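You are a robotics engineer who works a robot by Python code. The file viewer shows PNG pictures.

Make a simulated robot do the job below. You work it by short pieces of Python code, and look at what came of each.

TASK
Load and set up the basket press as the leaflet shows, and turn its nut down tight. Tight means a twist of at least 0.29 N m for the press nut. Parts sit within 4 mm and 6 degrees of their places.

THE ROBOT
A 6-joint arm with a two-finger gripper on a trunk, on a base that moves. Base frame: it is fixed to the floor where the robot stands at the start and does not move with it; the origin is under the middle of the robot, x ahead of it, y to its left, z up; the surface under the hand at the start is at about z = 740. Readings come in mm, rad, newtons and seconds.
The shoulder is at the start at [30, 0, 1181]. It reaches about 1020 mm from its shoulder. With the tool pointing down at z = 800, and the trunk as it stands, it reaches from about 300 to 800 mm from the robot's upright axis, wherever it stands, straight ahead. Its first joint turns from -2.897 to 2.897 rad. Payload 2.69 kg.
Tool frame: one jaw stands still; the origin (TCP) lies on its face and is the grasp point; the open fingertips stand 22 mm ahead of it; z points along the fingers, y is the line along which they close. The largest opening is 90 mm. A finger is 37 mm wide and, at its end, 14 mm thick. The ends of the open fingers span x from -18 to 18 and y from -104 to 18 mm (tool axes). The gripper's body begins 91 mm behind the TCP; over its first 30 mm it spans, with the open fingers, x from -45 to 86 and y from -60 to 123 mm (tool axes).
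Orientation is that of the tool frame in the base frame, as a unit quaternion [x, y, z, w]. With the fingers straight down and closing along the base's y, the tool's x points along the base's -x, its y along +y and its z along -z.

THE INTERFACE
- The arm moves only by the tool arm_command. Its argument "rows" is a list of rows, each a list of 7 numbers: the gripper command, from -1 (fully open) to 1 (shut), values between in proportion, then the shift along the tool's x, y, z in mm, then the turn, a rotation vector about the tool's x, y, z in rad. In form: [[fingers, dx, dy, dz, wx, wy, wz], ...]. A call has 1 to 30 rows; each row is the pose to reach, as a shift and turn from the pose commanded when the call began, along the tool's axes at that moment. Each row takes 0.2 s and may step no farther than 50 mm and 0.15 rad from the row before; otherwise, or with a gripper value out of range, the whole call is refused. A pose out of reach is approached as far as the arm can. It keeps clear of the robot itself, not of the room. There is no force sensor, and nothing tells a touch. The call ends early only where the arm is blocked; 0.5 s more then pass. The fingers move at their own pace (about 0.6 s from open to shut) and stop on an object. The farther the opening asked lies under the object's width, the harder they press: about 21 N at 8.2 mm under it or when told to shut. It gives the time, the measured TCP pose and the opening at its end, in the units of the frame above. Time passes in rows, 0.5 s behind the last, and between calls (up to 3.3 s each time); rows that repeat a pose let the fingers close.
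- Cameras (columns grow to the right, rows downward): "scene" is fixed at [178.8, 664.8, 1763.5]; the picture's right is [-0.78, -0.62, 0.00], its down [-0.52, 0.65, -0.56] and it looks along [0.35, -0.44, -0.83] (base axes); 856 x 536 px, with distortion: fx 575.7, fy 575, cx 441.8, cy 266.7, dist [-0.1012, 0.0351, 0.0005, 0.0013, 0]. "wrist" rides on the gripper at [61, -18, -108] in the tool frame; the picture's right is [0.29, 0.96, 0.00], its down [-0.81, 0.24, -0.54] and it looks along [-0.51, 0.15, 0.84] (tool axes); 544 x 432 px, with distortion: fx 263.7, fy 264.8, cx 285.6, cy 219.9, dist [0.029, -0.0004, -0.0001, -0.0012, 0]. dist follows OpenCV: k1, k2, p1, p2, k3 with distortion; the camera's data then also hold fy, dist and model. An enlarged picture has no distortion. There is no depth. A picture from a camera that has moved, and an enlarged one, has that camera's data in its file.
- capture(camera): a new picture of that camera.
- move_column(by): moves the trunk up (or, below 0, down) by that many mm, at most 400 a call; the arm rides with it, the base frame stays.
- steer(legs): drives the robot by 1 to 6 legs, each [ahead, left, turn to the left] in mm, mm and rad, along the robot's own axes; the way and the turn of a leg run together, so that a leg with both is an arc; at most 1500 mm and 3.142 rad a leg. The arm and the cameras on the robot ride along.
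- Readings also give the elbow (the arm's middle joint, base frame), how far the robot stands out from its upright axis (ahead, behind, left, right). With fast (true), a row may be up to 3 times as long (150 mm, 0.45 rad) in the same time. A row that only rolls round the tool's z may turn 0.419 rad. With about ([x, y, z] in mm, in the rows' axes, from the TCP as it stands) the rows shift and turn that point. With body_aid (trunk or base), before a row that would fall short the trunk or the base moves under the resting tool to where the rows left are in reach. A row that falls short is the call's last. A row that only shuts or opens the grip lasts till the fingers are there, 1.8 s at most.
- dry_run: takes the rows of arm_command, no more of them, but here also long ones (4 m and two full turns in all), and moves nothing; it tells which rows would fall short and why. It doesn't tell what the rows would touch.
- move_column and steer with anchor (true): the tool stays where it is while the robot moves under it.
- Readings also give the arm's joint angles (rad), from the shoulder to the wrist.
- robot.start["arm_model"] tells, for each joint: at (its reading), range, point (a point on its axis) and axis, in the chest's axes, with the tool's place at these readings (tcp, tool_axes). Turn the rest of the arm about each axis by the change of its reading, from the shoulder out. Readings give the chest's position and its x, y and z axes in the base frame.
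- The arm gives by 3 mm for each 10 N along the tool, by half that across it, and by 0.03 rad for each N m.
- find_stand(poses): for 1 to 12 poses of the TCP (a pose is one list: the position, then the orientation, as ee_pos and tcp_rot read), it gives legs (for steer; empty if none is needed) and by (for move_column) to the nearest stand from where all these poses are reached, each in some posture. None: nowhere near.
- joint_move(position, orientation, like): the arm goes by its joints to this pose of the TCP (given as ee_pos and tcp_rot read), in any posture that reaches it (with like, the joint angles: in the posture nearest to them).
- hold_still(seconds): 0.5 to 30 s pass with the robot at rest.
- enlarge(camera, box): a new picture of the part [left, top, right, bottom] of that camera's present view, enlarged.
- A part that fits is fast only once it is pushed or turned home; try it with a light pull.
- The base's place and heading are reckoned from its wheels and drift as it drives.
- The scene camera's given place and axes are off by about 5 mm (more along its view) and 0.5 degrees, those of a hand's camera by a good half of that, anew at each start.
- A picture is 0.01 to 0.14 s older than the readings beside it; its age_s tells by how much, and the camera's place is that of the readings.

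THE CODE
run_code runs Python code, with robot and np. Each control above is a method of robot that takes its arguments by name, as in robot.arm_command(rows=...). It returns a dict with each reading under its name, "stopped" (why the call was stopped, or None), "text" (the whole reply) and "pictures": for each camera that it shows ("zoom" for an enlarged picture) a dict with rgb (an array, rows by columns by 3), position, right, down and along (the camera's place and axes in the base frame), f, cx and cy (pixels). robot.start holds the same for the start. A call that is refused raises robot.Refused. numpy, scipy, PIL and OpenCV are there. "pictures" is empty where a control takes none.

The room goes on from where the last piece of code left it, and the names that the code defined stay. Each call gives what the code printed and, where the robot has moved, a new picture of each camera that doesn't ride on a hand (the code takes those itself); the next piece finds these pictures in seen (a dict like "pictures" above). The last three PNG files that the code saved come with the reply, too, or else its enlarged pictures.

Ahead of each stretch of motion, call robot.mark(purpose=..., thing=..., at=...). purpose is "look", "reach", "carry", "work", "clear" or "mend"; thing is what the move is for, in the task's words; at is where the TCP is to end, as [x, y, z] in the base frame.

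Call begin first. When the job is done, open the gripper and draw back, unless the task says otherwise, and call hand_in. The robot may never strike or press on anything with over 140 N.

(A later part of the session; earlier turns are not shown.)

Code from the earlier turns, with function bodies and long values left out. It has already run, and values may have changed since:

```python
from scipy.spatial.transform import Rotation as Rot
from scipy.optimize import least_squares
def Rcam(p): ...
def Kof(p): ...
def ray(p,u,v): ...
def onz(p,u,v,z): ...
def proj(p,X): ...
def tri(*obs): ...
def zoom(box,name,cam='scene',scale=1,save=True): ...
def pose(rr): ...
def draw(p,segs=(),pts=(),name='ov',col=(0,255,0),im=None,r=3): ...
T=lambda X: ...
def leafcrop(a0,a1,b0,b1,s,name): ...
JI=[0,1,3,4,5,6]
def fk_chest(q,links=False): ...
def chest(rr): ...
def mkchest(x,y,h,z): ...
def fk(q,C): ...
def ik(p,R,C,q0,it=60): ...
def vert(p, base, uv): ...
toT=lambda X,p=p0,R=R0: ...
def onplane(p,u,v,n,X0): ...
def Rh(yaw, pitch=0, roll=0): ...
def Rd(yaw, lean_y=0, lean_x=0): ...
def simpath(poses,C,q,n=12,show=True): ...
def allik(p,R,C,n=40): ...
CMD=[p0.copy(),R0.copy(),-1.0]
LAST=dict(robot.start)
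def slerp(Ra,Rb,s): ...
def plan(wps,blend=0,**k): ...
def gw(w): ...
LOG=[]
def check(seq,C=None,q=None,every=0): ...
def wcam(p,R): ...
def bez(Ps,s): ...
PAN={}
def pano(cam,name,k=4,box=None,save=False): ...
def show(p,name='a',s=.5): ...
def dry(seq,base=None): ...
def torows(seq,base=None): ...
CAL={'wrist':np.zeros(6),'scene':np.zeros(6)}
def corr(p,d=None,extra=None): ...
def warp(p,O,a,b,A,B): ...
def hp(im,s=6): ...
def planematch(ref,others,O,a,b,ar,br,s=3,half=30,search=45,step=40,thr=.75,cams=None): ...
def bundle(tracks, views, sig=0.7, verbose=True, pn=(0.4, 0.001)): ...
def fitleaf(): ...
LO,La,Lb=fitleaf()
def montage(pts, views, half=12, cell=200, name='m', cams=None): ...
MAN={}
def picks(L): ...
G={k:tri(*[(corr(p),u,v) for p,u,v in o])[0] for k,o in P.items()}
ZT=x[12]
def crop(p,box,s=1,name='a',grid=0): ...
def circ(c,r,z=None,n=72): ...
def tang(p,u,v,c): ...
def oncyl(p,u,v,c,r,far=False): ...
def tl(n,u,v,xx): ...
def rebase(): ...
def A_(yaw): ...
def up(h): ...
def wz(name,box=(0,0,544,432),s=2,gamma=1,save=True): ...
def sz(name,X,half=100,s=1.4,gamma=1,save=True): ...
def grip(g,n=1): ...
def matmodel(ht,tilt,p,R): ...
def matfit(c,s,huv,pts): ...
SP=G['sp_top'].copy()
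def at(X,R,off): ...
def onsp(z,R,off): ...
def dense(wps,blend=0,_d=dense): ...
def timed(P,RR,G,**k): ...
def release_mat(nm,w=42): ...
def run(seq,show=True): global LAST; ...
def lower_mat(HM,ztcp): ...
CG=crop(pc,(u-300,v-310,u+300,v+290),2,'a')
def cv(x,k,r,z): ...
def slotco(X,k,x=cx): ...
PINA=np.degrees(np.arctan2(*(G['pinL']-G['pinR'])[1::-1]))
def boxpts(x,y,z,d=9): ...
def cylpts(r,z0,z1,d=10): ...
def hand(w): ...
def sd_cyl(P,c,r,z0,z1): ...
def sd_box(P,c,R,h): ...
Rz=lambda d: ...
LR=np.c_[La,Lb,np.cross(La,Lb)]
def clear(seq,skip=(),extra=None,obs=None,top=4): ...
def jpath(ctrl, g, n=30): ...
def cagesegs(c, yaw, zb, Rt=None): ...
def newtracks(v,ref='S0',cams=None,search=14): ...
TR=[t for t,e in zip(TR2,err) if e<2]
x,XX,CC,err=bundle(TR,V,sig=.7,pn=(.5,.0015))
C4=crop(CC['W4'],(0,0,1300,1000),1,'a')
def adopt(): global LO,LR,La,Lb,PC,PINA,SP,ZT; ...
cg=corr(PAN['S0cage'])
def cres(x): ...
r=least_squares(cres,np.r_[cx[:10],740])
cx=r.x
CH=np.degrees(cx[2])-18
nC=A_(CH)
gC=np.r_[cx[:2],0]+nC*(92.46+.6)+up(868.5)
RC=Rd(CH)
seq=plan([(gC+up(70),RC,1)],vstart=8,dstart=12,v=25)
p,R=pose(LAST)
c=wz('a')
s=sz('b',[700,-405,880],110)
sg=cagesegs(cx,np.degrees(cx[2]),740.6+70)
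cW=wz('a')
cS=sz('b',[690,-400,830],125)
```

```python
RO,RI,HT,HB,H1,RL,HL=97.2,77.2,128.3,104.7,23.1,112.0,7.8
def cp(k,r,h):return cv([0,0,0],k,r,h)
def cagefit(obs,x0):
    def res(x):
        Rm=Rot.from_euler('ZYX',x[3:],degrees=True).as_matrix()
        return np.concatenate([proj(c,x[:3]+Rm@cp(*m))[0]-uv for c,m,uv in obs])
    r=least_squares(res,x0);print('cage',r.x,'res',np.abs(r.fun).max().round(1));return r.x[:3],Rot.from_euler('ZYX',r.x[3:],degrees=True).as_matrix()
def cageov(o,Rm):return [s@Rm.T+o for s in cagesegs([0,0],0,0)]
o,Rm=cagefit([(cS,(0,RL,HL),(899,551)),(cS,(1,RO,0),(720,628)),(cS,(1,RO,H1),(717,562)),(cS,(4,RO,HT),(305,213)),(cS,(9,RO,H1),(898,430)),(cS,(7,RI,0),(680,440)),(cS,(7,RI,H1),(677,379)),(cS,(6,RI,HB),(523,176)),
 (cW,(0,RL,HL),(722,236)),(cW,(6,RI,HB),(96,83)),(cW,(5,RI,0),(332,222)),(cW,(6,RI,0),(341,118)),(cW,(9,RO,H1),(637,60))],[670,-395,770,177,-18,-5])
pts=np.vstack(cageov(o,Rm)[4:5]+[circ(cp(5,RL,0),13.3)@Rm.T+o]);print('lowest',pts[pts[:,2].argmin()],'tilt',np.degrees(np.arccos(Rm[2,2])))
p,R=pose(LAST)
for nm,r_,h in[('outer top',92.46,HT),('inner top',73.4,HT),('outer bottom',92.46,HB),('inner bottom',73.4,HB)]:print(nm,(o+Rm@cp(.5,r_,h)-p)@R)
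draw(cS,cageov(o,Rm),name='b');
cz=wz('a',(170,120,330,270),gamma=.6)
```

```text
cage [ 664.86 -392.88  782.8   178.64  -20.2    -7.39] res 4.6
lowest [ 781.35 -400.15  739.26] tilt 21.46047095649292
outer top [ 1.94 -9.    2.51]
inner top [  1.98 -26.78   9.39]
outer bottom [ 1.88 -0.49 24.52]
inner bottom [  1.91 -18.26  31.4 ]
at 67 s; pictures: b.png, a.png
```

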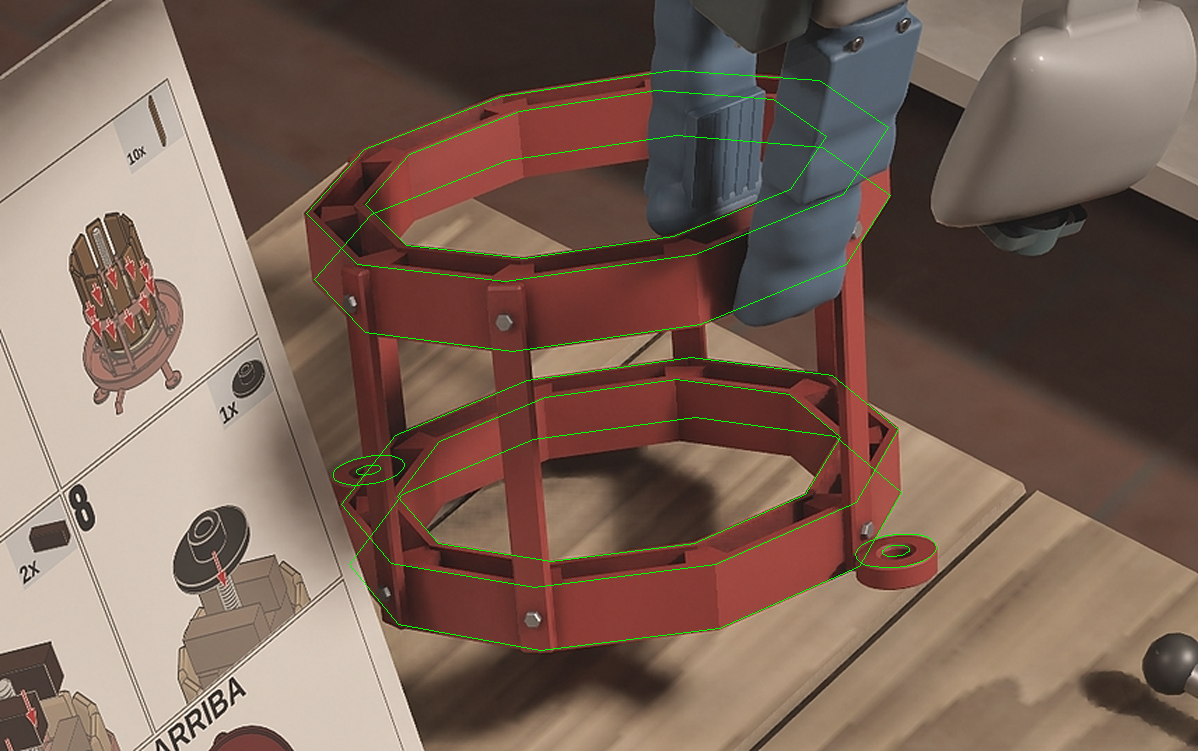

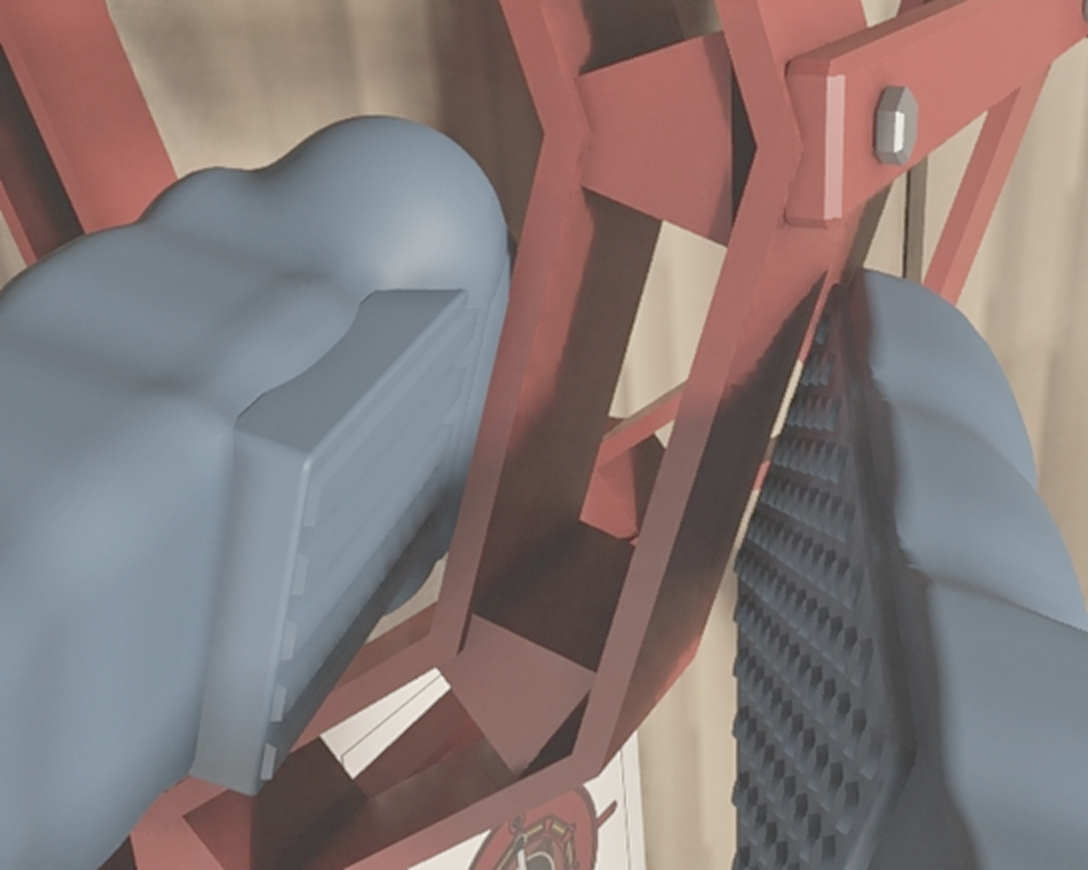

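```python
robot.mark(purpose='mend',thing='cage',at=(gC+up(2)).round().tolist())
run(plan([(gC+up(2),RC,1)],v=16,vend=6,dslow=12))
grip(gw(34))
cW=wz('a');cS=sz('b',[700,-405,820],125)
sg=cagesegs(cx,np.degrees(cx[2]),740.6);draw(cW,sg,name='a');draw(cS,sg,name='b');
```

```text
t 68.5 n 7 pos [ 619.8 -375.9  873.6] err [-1.95  1.46  3.1 ] [-1. -3.  1.] cum [-2.52  1.42  0.84] [-2.  1.  1.] grip 18.6 q [ 0.56  1.11  1.15  0.    0.87 -1.78]
t 69.3 n 1 pos [ 621.6 -375.7  870.9] err [-0.15  1.66  0.4 ] [7. 5. 1.] cum [-0.72  1.62 -1.86] [5. 8. 1.] grip 34.0 q [ 0.57  1.13  1.13  0.01  0.89 -1.78]
at 69 s; pictures: scene, a.png, b.png
```

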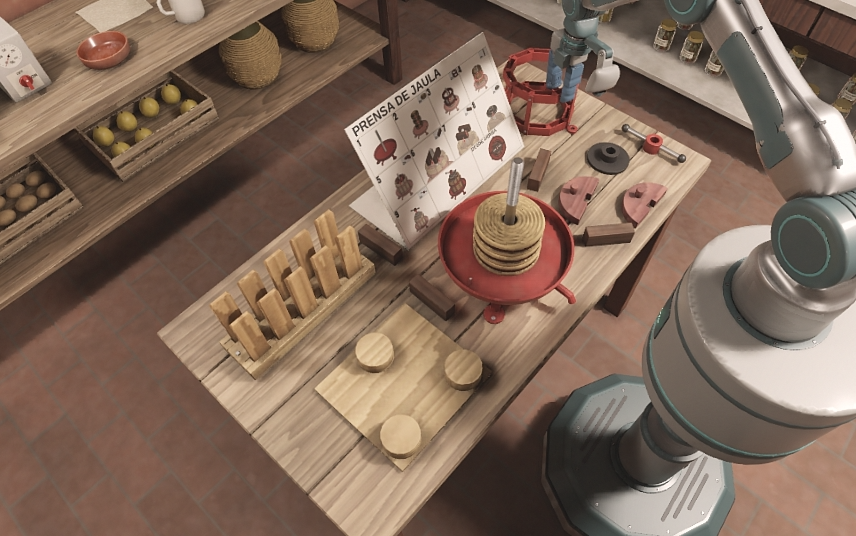

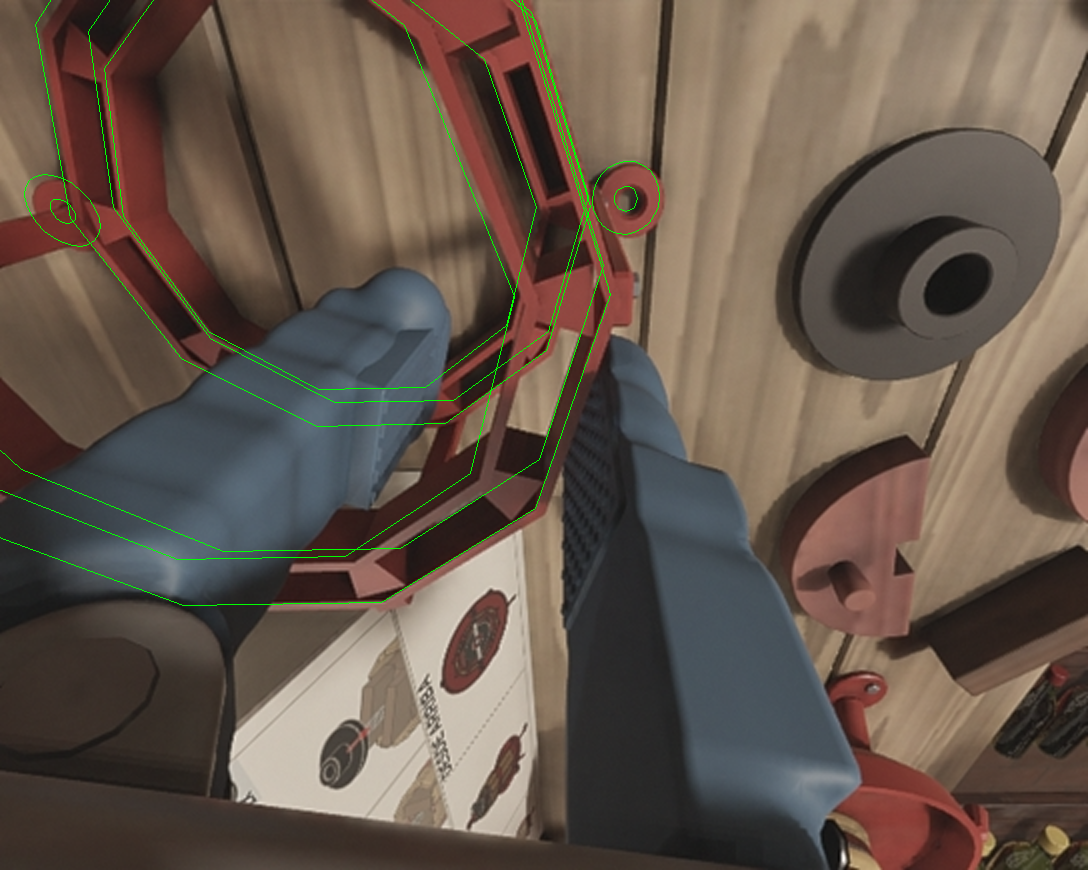

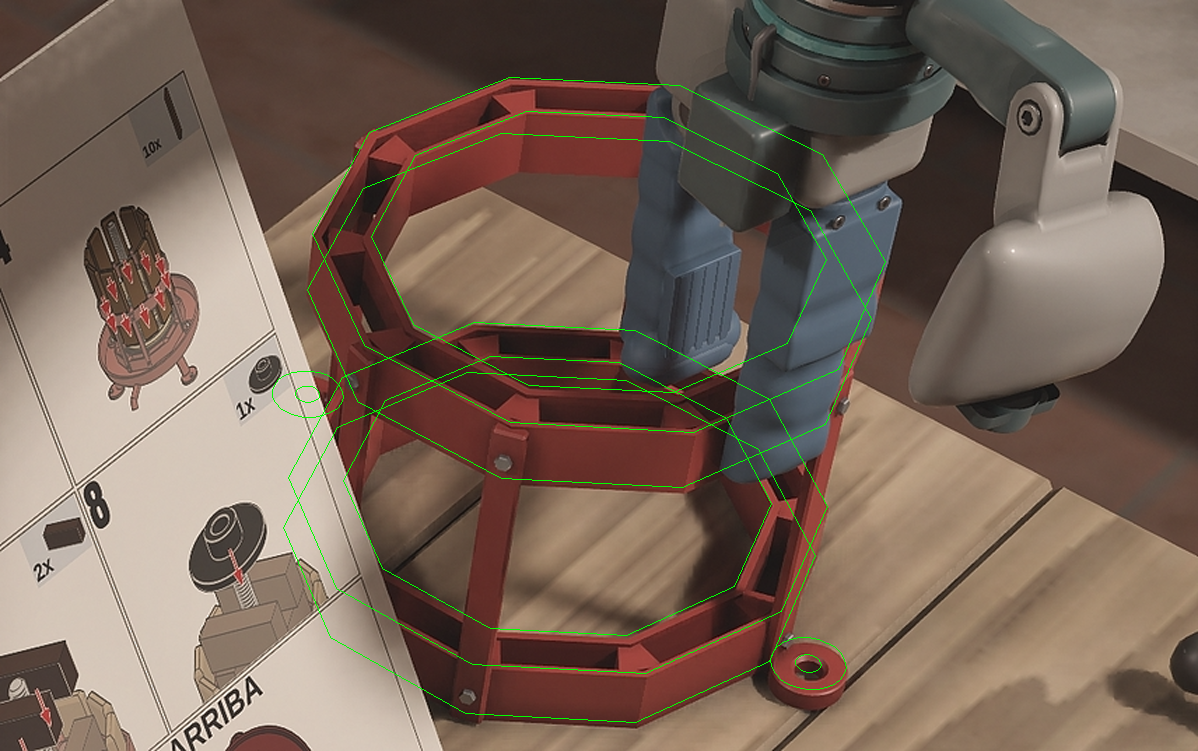

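```python
rebase()
E=np.r_[cx[:2],0]+nC*92.9+up(845.1)   # outer lower edge of the rail
R8=Rd(CH,0,7);R16=Rd(CH,0,16)
robot.mark(purpose='mend',thing='cage',at=at(E,R16,[0,-.3,3.3]).round().tolist())
seq=plan([(at(E,R8,[0,-2,15]),R8,gw(34)),(at(E,R16,[0,-.3,3.3]),R16,gw(34))],blend=10,v=20);check(seq);run(seq)
grip(1,2)
c=wz('c',(170,120,330,270),gamma=.6)
robot.mark(purpose='carry',thing='cage',at=[464,-36,912])
run(plan([(CMD[0]+up(45),R16,1)],v=10))
cW=wz('a');cS=sz('b',[700,-405,850],125)
sg=cagesegs(cx,np.degrees(cx[2]),740.6+45);draw(cW,sg,name='a');draw(cS,sg,name='b');
```

```text
n 6 ik err 0.0000 max dq [0.   0.02 0.07 0.04 0.1  0.05] qmin [ 0.57  1.05  1.16  0.01  0.4  -1.94] qmax [ 0.59  1.12  1.42  0.16  0.83 -1.79] end [ 0.59  1.05  1.42  0.16  0.4  -1.94]
t 70.9 n 6 pos [ 620.  -377.6  847.1] err [-0.78 -0.6  -1.09] [-3. -1. -1.] cum [-1.69  1.13 -2.95] [2. 7. 1.] grip 34.0 q [ 0.59  1.04  1.44  0.17  0.39 -1.95]
t 72.3 n 2 pos [ 620.5 -377.6  847.6] err [-0.28 -0.6  -0.59] [-3. -1. -1.] cum [-1.19  1.13 -2.45] [2. 7. 1.] grip 18.3 q [ 0.59  1.04  1.43  0.17  0.39 -1.95]
t 73.9 n 5 pos [ 619.  -377.5  894.1] err [-1.78 -0.5   0.91] [-0.  2. -3.] cum [-2.31  1.   -0.95] [ 5. 11. -2.] grip 23.0 q [ 0.59  0.96  1.47  0.14  0.45 -1.92]
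at 74 s; pictures: scene, c.png, a.png, b.png
```

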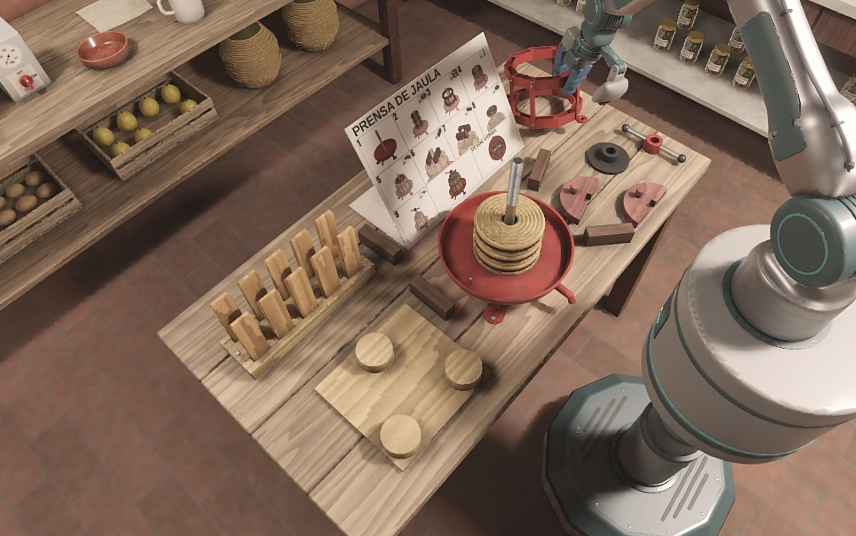

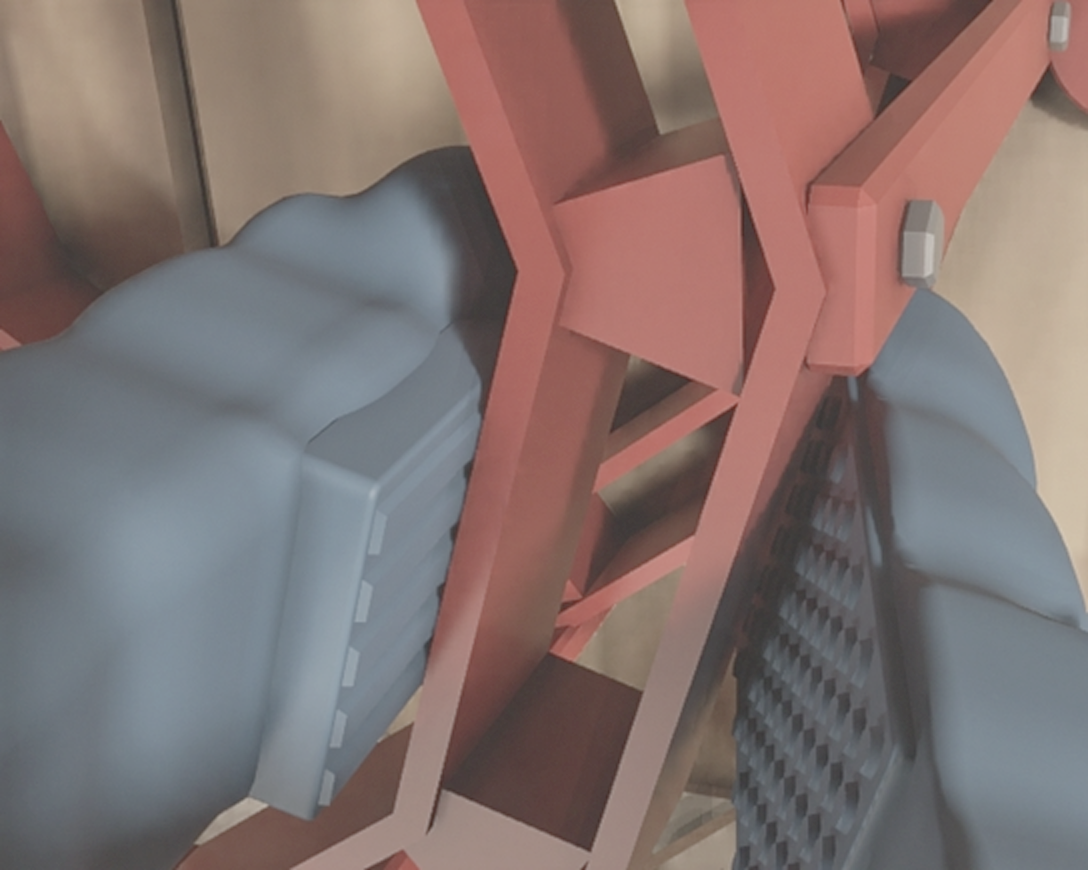

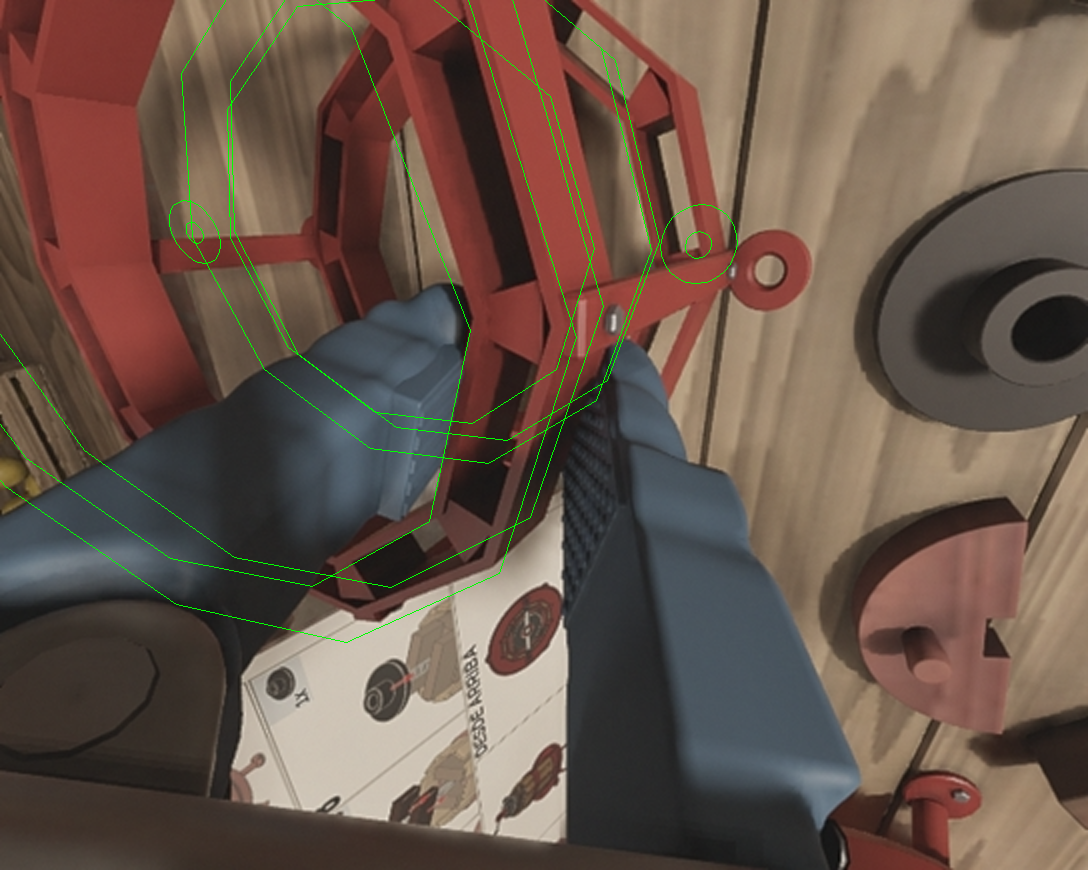

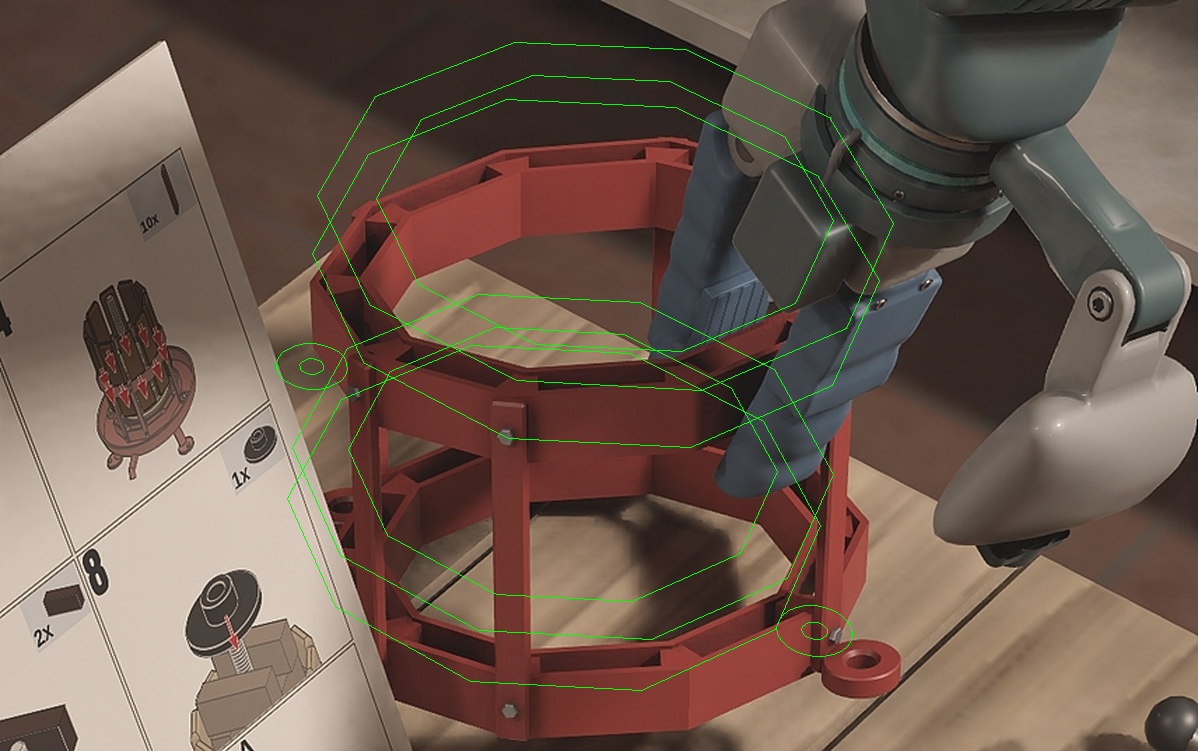

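```python
o,Rm=cagefit([(cS,(0,RL,HL),(861,659)),(cS,(1,RO,0),(690,728)),(cS,(1,RO,H1),(690,668)),(cS,(9,RO,H1),(867,521)),(cS,(7,RI,0),(649,494)),(cS,(6,RI,HB),(521,239)),(cS,(7,RI,HB),(650,226)),(cS,(4,RO,HT),(312,286)),
 (cW,(0,RL,HL),(771,270)),(cW,(6,RI,HB),(136,104)),(cW,(5,RI,0),(379,246)),(cW,(6,RI,0),(388,143)),(cW,(9,RO,H1),(680,76))],[680,-395,770,177,-12,-5])
def cagerep():
    pts=np.vstack(cageov(o,Rm)[4:5]+[circ(cp(5,RL,0),13.3)@Rm.T+o]);print('lowest',pts[pts[:,2].argmin()],'tilt',np.degrees(np.arccos(Rm[2,2])))
    p,R=pose(LAST)
    for nm,r_,h in[('outer top',92.46,HT),('inner top',73.4,HT),('outer bottom',92.46,HB),('inner bottom',73.4,HB)]:print(nm,(o+Rm@cp(.5,r_,h)-p)@R)
cagerep()
cz=wz('a',(170,120,330,270),gamma=.6)
s2=sz('b',CMD[0],45,gamma=.7)
```

```text
cage [ 681.24 -399.54  766.94  178.14  -12.95   -4.52] res 6.5
lowest [ 802.28 -408.01  738.69] tilt 13.706156157552991
outer top [ -0.5  -11.64 -16.85]
inner top [ -0.64 -28.22  -7.44]
outer bottom [-0.59  0.01  3.67]
inner bottom [ -0.72 -16.57  13.08]
at 74 s; pictures: a.png, b.png
```

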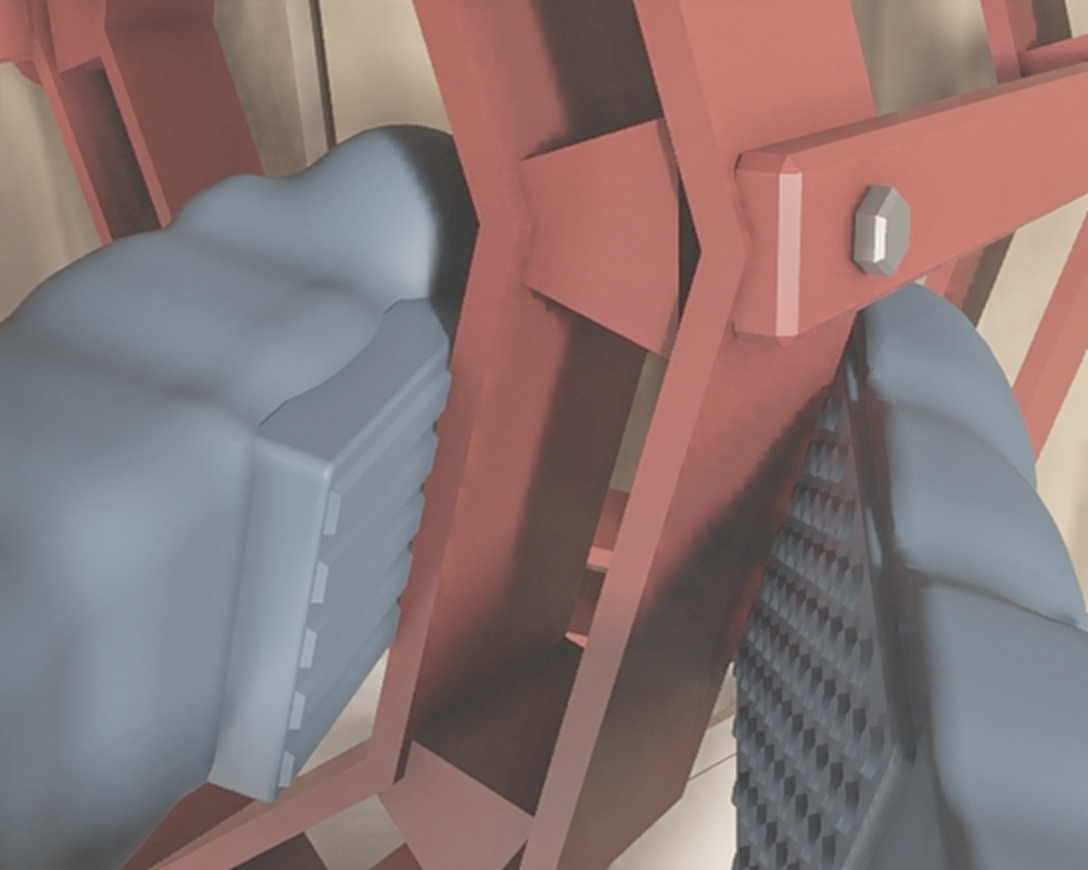

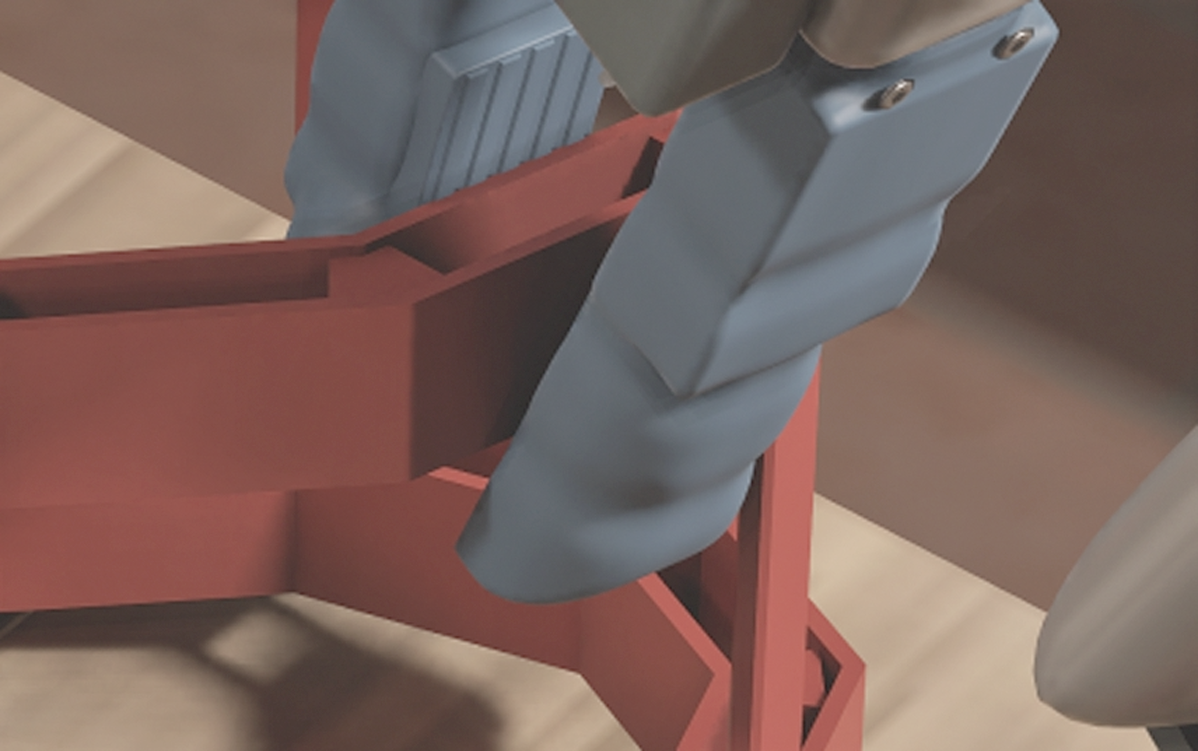

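```python
for l in LOG:
    print(l['time'],l['ee_pos'],l['grip_width'],l['chest position'],l['chest axes'][2],l['elbow'],np.array(l['joint angles'])[JI].tolist())
```

```text
3.2 [488.8, 255.4, 1149.7] 79.0 [3.2, 2.2, 1181.9] [0.0024, 0.0013, 1.0] [189.2, 107.8, 1542.0] [-0.597, 0.387, 1.721, -0.216, 1.094, 0.014]
6.5 [387.7, 350.3, 1011.0] 63.0 [1.9, 3.9, 1180.2] [0.0017, 0.0026, 1.0] [157.9, 276.9, 1452.3] [-1.133, 0.735, 1.848, -0.916, 1.19, -0.578]
10.6 [292.4, 312.0, 839.8] 44.6 [0.5, 2.4, 1180.1] [0.0009, 0.0028, 1.0] [62.9, 402.8, 1236.2] [-1.489, 1.333, 2.054, -1.511, 1.449, -1.321]
12.0 [350.6, 316.8, 816.0] 40.2 [0.8, 2.4, 1180.1] [0.0012, 0.0028, 1.0] [124.1, 394.4, 1202.9] [-1.335, 1.417, 1.936, -1.637, 1.534, -1.356]
13.3 [352.9, 317.0, 815.8] 33.8 [0.7, 2.4, 1180.1] [0.0011, 0.0028, 1.0] [127.5, 394.6, 1203.1] [-1.332, 1.419, 1.932, -1.639, 1.538, -1.36]
15.4 [355.8, 310.9, 925.0] 33.8 [3.1, 4.5, 1180.4] [0.0014, 0.003, 1.0] [126.0, 372.9, 1313.3] [-1.321, 1.147, 2.119, -1.574, 1.534, -1.445]
17.7 [447.1, 87.5, 1108.7] 33.8 [3.0, 2.4, 1181.0] [0.0024, 0.0014, 1.0] [219.5, 196.1, 1481.6] [-0.798, 0.642, 2.471, -1.686, 1.571, -1.595]
20.4 [451.9, 90.0, 895.2] 33.8 [4.0, 2.3, 1180.9] [0.0028, 0.0018, 1.0] [308.5, 276.6, 1300.4] [-0.785, 1.182, 2.229, -1.724, 1.484, -1.299]
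21.1 [450.4, 88.7, 884.8] 33.8 [4.0, 2.4, 1180.8] [0.0028, 0.002, 1.0] [311.8, 279.0, 1286.6] [-0.784, 1.215, 2.206, -1.717, 1.489, -1.286]
29.5 [402.0, 125.2, 931.8] 44.2 [1.8, 3.5, 1181.6] [0.002, 0.002, 1.0] [240.1, 304.3, 1354.8] [-0.962, 1.033, 2.327, -1.557, 1.361, -1.34]
32.8 [311.2, 474.8, 820.1] 40.6 [0.8, 4.6, 1181.3] [0.0009, 0.0032, 1.0] [64.3, 405.8, 1207.1] [-1.482, 1.41, 1.66, -1.66, 1.506, -1.639]
34.2 [356.9, 473.6, 818.8] 40.6 [1.1, 4.6, 1181.3] [0.0011, 0.0032, 1.0] [109.4, 402.3, 1202.1] [-1.382, 1.421, 1.635, -1.759, 1.503, -1.646]
34.7 [357.0, 473.9, 819.0] 33.9 [1.3, 4.7, 1181.3] [0.0013, 0.0033, 1.0] [109.4, 402.3, 1202.1] [-1.384, 1.422, 1.628, -1.747, 1.503, -1.655]
38.3 [446.4, 89.3, 1101.4] 33.2 [2.8, 1.6, 1180.3] [0.0023, 0.0016, 1.0] [222.3, 199.8, 1476.2] [-0.801, 0.658, 2.466, -1.672, 1.566, -1.581]
40.8 [446.9, 85.8, 906.3] 33.2 [2.0, 2.6, 1180.4] [0.0022, 0.0025, 1.0] [304.5, 273.3, 1308.4] [-0.785, 1.162, 2.258, -1.724, 1.496, -1.292]
41.6 [448.5, 82.3, 906.9] 44.9 [2.1, 2.4, 1181.0] [0.0026, 0.0018, 1.0] [306.2, 274.3, 1304.4] [-0.778, 1.161, 2.262, -1.733, 1.494, -1.295]
43.4 [397.7, 120.1, 930.5] 42.7 [2.6, 2.2, 1180.8] [0.0017, 0.002, 1.0] [239.8, 301.3, 1355.6] [-0.963, 1.035, 2.346, -1.571, 1.356, -1.328]
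46.0 [459.6, 379.1, 826.8] 42.7 [1.9, 4.0, 1180.1] [0.002, 0.0028, 1.0] [214.5, 362.7, 1223.4] [-1.101, 1.368, 1.843, -2.061, 1.527, -1.51]
47.3 [500.9, 380.9, 819.3] 42.7 [2.1, 3.9, 1180.1] [0.0022, 0.0027, 1.0] [244.7, 344.8, 1217.2] [-1.016, 1.384, 1.773, -2.145, 1.496, -1.553]
48.1 [501.1, 381.2, 818.8] 33.9 [2.2, 3.9, 1180.1] [0.0023, 0.0027, 1.0] [244.7, 344.8, 1217.2] [-1.016, 1.384, 1.772, -2.143, 1.492, -1.559]
51.5 [447.1, 89.0, 1102.5] 33.9 [3.4, 1.4, 1180.3] [0.0023, 0.0015, 1.0] [224.7, 202.3, 1479.5] [-0.801, 0.654, 2.464, -1.677, 1.562, -1.588]
53.9 [447.5, 90.2, 939.7] 33.9 [2.6, 1.7, 1181.6] [0.0023, 0.0024, 1.0] [292.5, 265.2, 1343.4] [-0.794, 1.063, 2.313, -1.712, 1.478, -1.339]
54.8 [447.5, 89.2, 940.4] 42.8 [2.5, 0.9, 1180.5] [0.0024, 0.0018, 1.0] [292.5, 265.3, 1344.1] [-0.791, 1.059, 2.314, -1.717, 1.473, -1.342]
56.7 [397.7, 125.6, 963.7] 41.7 [2.5, 2.0, 1180.9] [0.0019, 0.002, 1.0] [228.0, 289.8, 1391.4] [-0.97, 0.934, 2.384, -1.55, 1.353, -1.393]
63.4 [613.8, -375.7, 945.3] 35.7 [5.5, -2.2, 1181.2] [0.0035, -0.002, 1.0] [333.6, -198.2, 1373.0] [0.572, 0.988, 1.203, 0.0, 0.941, -1.78]
64.8 [621.5, -376.8, 868.0] 35.7 [5.6, -2.3, 1181.2] [0.0037, -0.0021, 1.0] [352.0, -208.3, 1320.2] [0.567, 1.129, 1.134, 0.003, 0.878, -1.778]
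65.3 [621.2, -376.7, 867.5] 19.0 [5.9, -2.3, 1181.2] [0.0039, -0.0021, 1.0] [354.8, -205.7, 1317.1] [0.567, 1.133, 1.129, 0.005, 0.878, -1.784]
66.9 [620.1, -375.2, 938.6] 25.0 [5.6, -3.6, 1181.2] [0.0047, -0.0027, 1.0] [339.7, -196.4, 1361.8] [0.567, 1.016, 1.162, 0.005, 0.967, -1.782]
68.5 [619.8, -375.9, 873.6] 18.6 [4.1, -2.8, 1180.9] [0.0033, -0.0016, 1.0] [354.6, -203.4, 1326.4] [0.565, 1.115, 1.15, 0.0, 0.869, -1.78]
69.3 [621.6, -375.7, 870.9] 34.0 [3.9, -3.1, 1180.8] [0.0031, -0.0019, 1.0] [350.1, -207.4, 1320.9] [0.567, 1.127, 1.129, 0.005, 0.887, -1.784]
70.9 [620.0, -377.6, 847.1] 34.0 [3.8, -3.5, 1181.0] [0.0034, -0.0021, 1.0] [338.4, -206.0, 1350.4] [0.59, 1.045, 1.435, 0.166, 0.387, -1.95]
72.3 [620.5, -377.6, 847.6] 18.3 [3.8, -3.4, 1181.0] [0.0035, -0.002, 1.0] [338.4, -206.0, 1350.4] [0.59, 1.045, 1.433, 0.166, 0.389, -1.948]
73.9 [619.0, -377.5, 894.1] 23.0 [4.6, -3.3, 1180.9] [0.0042, -0.0025, 1.0] [324.4, -197.2, 1380.7] [0.59, 0.958, 1.466, 0.143, 0.445, -1.922]
at 74 s; pictures: none, as the robot has not moved
```

```python
print([ (np.linalg.norm(onz(C4,*uv,cx[5])[:2]-cx[:2])).round(1) for uv in[(1116,411),(1140,411),(1141,483),(1117,485)]])
from scipy.optimize import linprog,fsolve
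RP=100.8;RA=72.3;ZB=21.
def geom(phi,sA):
    f=np.radians(phi)
    def e(v):
        d,th=v;y=-(RP-RA)*np.cos(f)-d*np.sin(f);z=ZB+(RP-RA)*np.sin(f)-d*np.cos(f)
        return [y-(-42+sA*np.sin(th)-3.5*np.cos(th)),z-(-86+sA*np.cos(th)+3.5*np.sin(th))]
    d,th=fsolve(e,[50,0]);pj=f-th
    low=-(99-sA)*np.cos(pj)+11*np.sin(pj)-11
    return d,np.degrees(th),np.degrees(pj),low
def cap(phi,sA,mu):
    d,th,pj,low=geom(phi,sA);pj=np.radians(pj);n=np.array([np.cos(pj),-np.sin(pj)]);t=np.array([np.sin(pj),np.cos(pj)]);N=21*88/sA
    A=np.array([RA-RP,d]);cr=lambda a,b:a[0]*b[1]-a[1]*b[0]
    # unknown W,fA,NB,fB
    r=linprog([-1,0,0,0],A_ub=[[0,0,-mu,1],[0,0,-mu,-1]],b_ub=[0,0],A_eq=[[0,t[0],-1,0],[-1,t[1],0,1],[RP,cr(A,t),0,0]],b_eq=[-N*n[0],-N*n[1],-N*cr(A,n)],bounds=[(0,None),(-mu*N,mu*N),(0,None),(None,None)])
    return round(-r.fun,1) if r.success else None
for phi in(12,18,22,26,30):
    for sA in(64,70,76):print(phi,sA,np.round(geom(phi,sA),1),[cap(phi,sA,m_) for m_ in(.35,.5,.7,1)])
print('now',[round((600+494*m_)/92.5,1) for m_ in(.35,.5,.7,1)])
```

```text
[np.float64(96.0), np.float64(99.9), np.float64(99.9), np.float64(95.9)]
12 64 [ 50.    6.5   5.5 -44.8] [16.8, 18.2, 20.1, 23.0]
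12 70 [ 44.    6.9   5.1 -38.9] [13.8, 15.0, 16.7, 19.3]
12 76 [ 37.9   7.3   4.7 -33. ] [11.2, 12.4, 13.9, 16.2]
18 64 [ 54.4   1.4  16.6 -41.4] [None, 18.7, 21.2, 24.9]
18 70 [ 48.1   2.9  15.1 -36.1] [None, 15.5, 17.6, 20.7]
18 76 [ 41.8   4.1  13.9 -30.7] [11.3, 12.7, 14.5, 17.2]
22 64 [ 58.1  -2.4  24.4 -38.3] [None, None, 21.8, 26.1]
22 70 [ 51.4  -0.2  22.2 -33.7] [None, 15.7, 18.1, 21.7]
22 76 [ 44.9   1.7  20.3 -28.8] [None, 12.9, 14.9, 18.0]
26 64 [ 62.7  -6.8  32.8 -34.4] [None, None, 22.3, 27.3]
26 70 [ 55.5  -3.6  29.6 -30.8] [None, None, 18.5, 22.6]
26 76 [ 48.5  -1.   27.  -26.5] [None, 13.0, 15.3, 18.7]
30 64 [ 68.6 -12.3  42.3 -29.5] [None, None, None, 28.3]
30 70 [ 60.5  -7.8  37.8 -27.2] [None, None, 18.9, 23.5]
30 76 [ 52.8  -4.2  34.2 -23.8] [None, None, 15.7, 19.5]
now [8.4, 9.2, 10.2, 11.8]
at 74 s; pictures: none, as the robot has not moved
```

```python
def sd_cage(c,yaw,zb):
    def f(P):
        d=np.full(len(P),1e9)
        for k in range(10):
            a=yaw-36*(k+.5)
            for h in(11.5,116.5):d=np.minimum(d,sd_box(P,np.array([c[0],c[1],zb+h])+A_(a)*83,Rz(a),np.array([9.5,27,11.8])))
        for k in(0,2,3,5,7,8):
            a=yaw-36*k;d=np.minimum(d,sd_box(P,np.array([c[0],c[1],zb+64])+A_(a)*98,Rz(a),np.array([2,6,64])))
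        return d
    return f
robot.mark(purpose='mend',thing='cage',at=(CMD[0]-up(45)).round().tolist())
run(plan([(CMD[0]-up(45),R16,1)],v=14,vend=5,dslow=8))
grip(gw(60))
cW=wz('a');cS=sz('b',[700,-405,820],125)
sg=cagesegs(cx,np.degrees(cx[2]),740.6);draw(cW,sg,name='a');draw(cS,sg,name='b')
CY=np.degrees(cx[2]);RP=100.;PH=20;d_,th_,pj_,low_=geom(PH,67);print(d_,th_,pj_,low_)
def postpose(head,phi,r,z):
    R=Rd(head,0,phi);return at(np.r_[cx[:2],0]+A_(head)*r+up(z),R,[0,0,21]),R
rebase()
WP=[postpose(CH+1,17,102,829)+(gw(60),),postpose(CH+9,19,105,824)+(gw(60),),postpose(CY,PH,104,868.75-d_+2)+(gw(60),),postpose(CY,PH,100.5,868.75-d_)+(gw(60),)]
seq=plan(WP,blend=5,v=20);check(seq);clear(timed(*dense([tuple(CMD)]+WP,5),v=4),obs={'cage':sd_cage(cx,CY,740.6)})
```

```text
t 75.2 n 5 pos [ 620.8 -375.5  848.7] err [0.02 1.5  0.51] [-15. -12.  -0.] cum [-0.89  3.23 -1.35] [-10.  -4.   1.] grip 18.2 q [ 0.59  1.03  1.46  0.16  0.36 -1.94]
t 76.0 n 1 pos [ 620.8 -377.1  847.6] err [ 0.02 -0.1  -0.59] [-1. -5.  3.] cum [-0.89  1.63 -2.45] [4. 4. 4.] grip 60.5 q [ 0.59  1.04  1.44  0.18  0.39 -1.96]
52.58405323683129 1.269889062834848 18.73011093716515 -37.77311479252928
n 7 ik err 0.0000 max dq [0.02 0.01 0.03 0.09 0.03 0.15] qmin [ 0.6   1.03  1.42  0.2   0.34 -2.68] qmax [ 0.68  1.08  1.49  0.54  0.41 -2.  ] end [ 0.68  1.08  1.42  0.54  0.41 -2.68]
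clearance [(('fix', 'cage'), 0.2, 28), (('jaw', 'cage'), 8.6, 27), (('palm', 'cage'), 38.1, 28), (('fix', 'table'), 68.7, 28)]
at 76 s; pictures: scene, a.png, b.png
```

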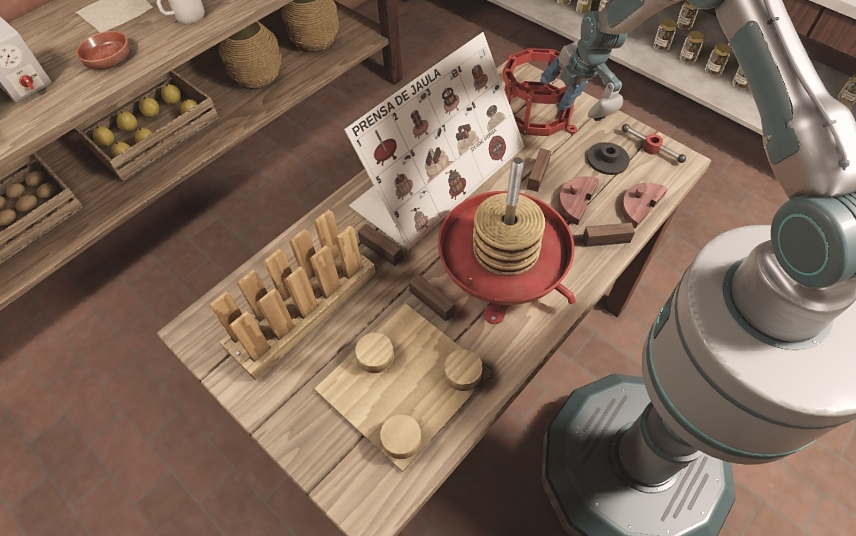

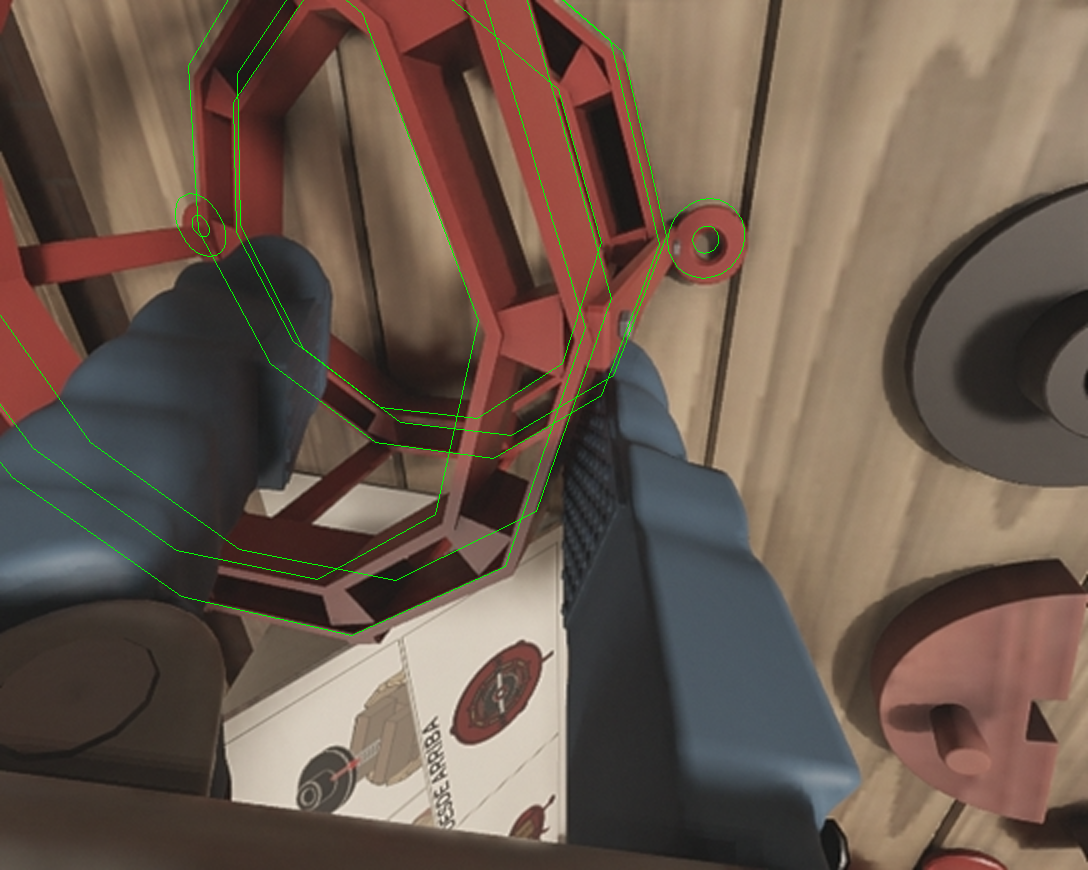

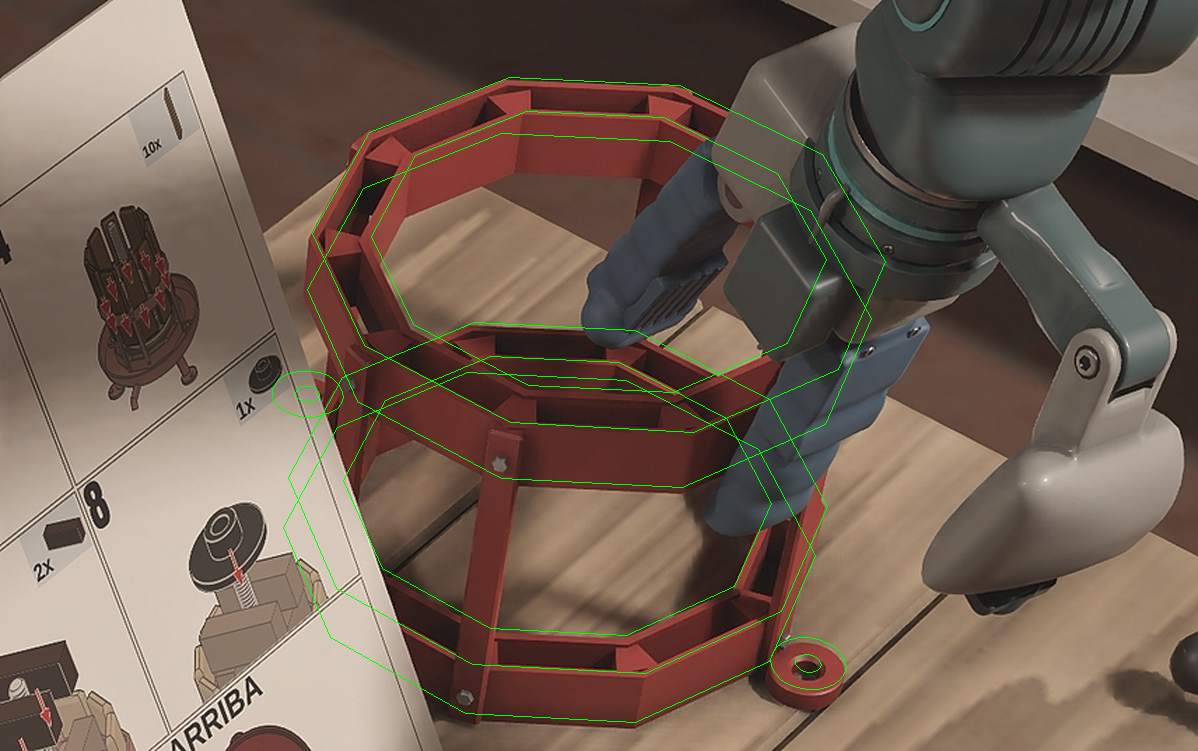

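```python
o,Rm=cagefit([(cS,(0,RL,HL),(806,666)),(cS,(1,RO,0),(636,727)),(cS,(1,RO,H1),(643,677)),(cS,(4,RO,HT),(311,238)),(cS,(6,RO,HT),(503,79)),(cS,(6,RI,HB),(514,172)),
 (cW,(0,RL,HL),(707,243)),(cW,(0,RI,HT),(485,335)),(cW,(1,RO,HT),(507,570)),(cW,(6,RI,0),(284,117))],[709,-410,740,177,0,0])
cx[:2]=o[:2];CY=np.degrees(np.arctan2(Rm[1,0],Rm[0,0]))%360;cx[2]=np.radians(CY);print(CY)
WP=[postpose(CH+1,17,102,829)+(gw(60),),postpose(CH+9,19,105,824)+(gw(60),),postpose(CY,PH,104,868.75-d_+2)+(gw(60),),postpose(CY,PH,100.7,868.75-d_)+(gw(60),)]
robot.mark(purpose='mend',thing='cage',at=WP[-1][0].round().tolist())
run(plan(WP,blend=5,v=20,vend=5,dslow=4))
grip(1)
robot.mark(purpose='carry',thing='cage',at=[503,157,905])
run(plan([(CMD[0]+up(45),CMD[1],1)],v=10))
cW=wz('a');cS=sz('b',[700,-405,850],125)
sg=cagesegs(cx,CY,740.6+45);draw(cW,sg,name='a');draw(cS,sg,name='b');print(LAST['chest axes'])
```

```text
cage [ 708.6  -407.69  740.32  177.8     0.02    0.06] res 4.1
177.80176133886036
t 77.9 n 8 pos [ 601.2 -403.2  834.5] err [ 0.41  0.35 -1.4 ] [ 1.  5. -0.] cum [-0.43  1.96 -3.89] [5. 9. 4.] grip 60.5 q [ 0.69  1.07  1.44  0.54  0.41 -2.7 ]
t 79.1 n 1 pos [ 600.8 -403.1  838.4] err [0.01 0.45 2.5 ] [-1. 28. -4.] cum [-0.83  2.06  0.01] [ 4. 32.  0.] grip 40.6 q [ 0.68  1.07  1.42  0.48  0.42 -2.63]
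t 81.2 n 5 pos [ 598.9 -405.   879. ] err [-1.89 -1.45 -1.9 ] [ 1.  7. -5.] cum [-2.55 -0.03 -4.38] [ 5. 11. -1.] grip 27.5 q [ 0.69  0.98  1.48  0.49  0.45 -2.63]
[[1.0, 0.0, -0.0044], [0.0, 1.0, 0.003], [0.0044, -0.003, 1.0]]
at 81 s; pictures: scene, a.png, b.png
```

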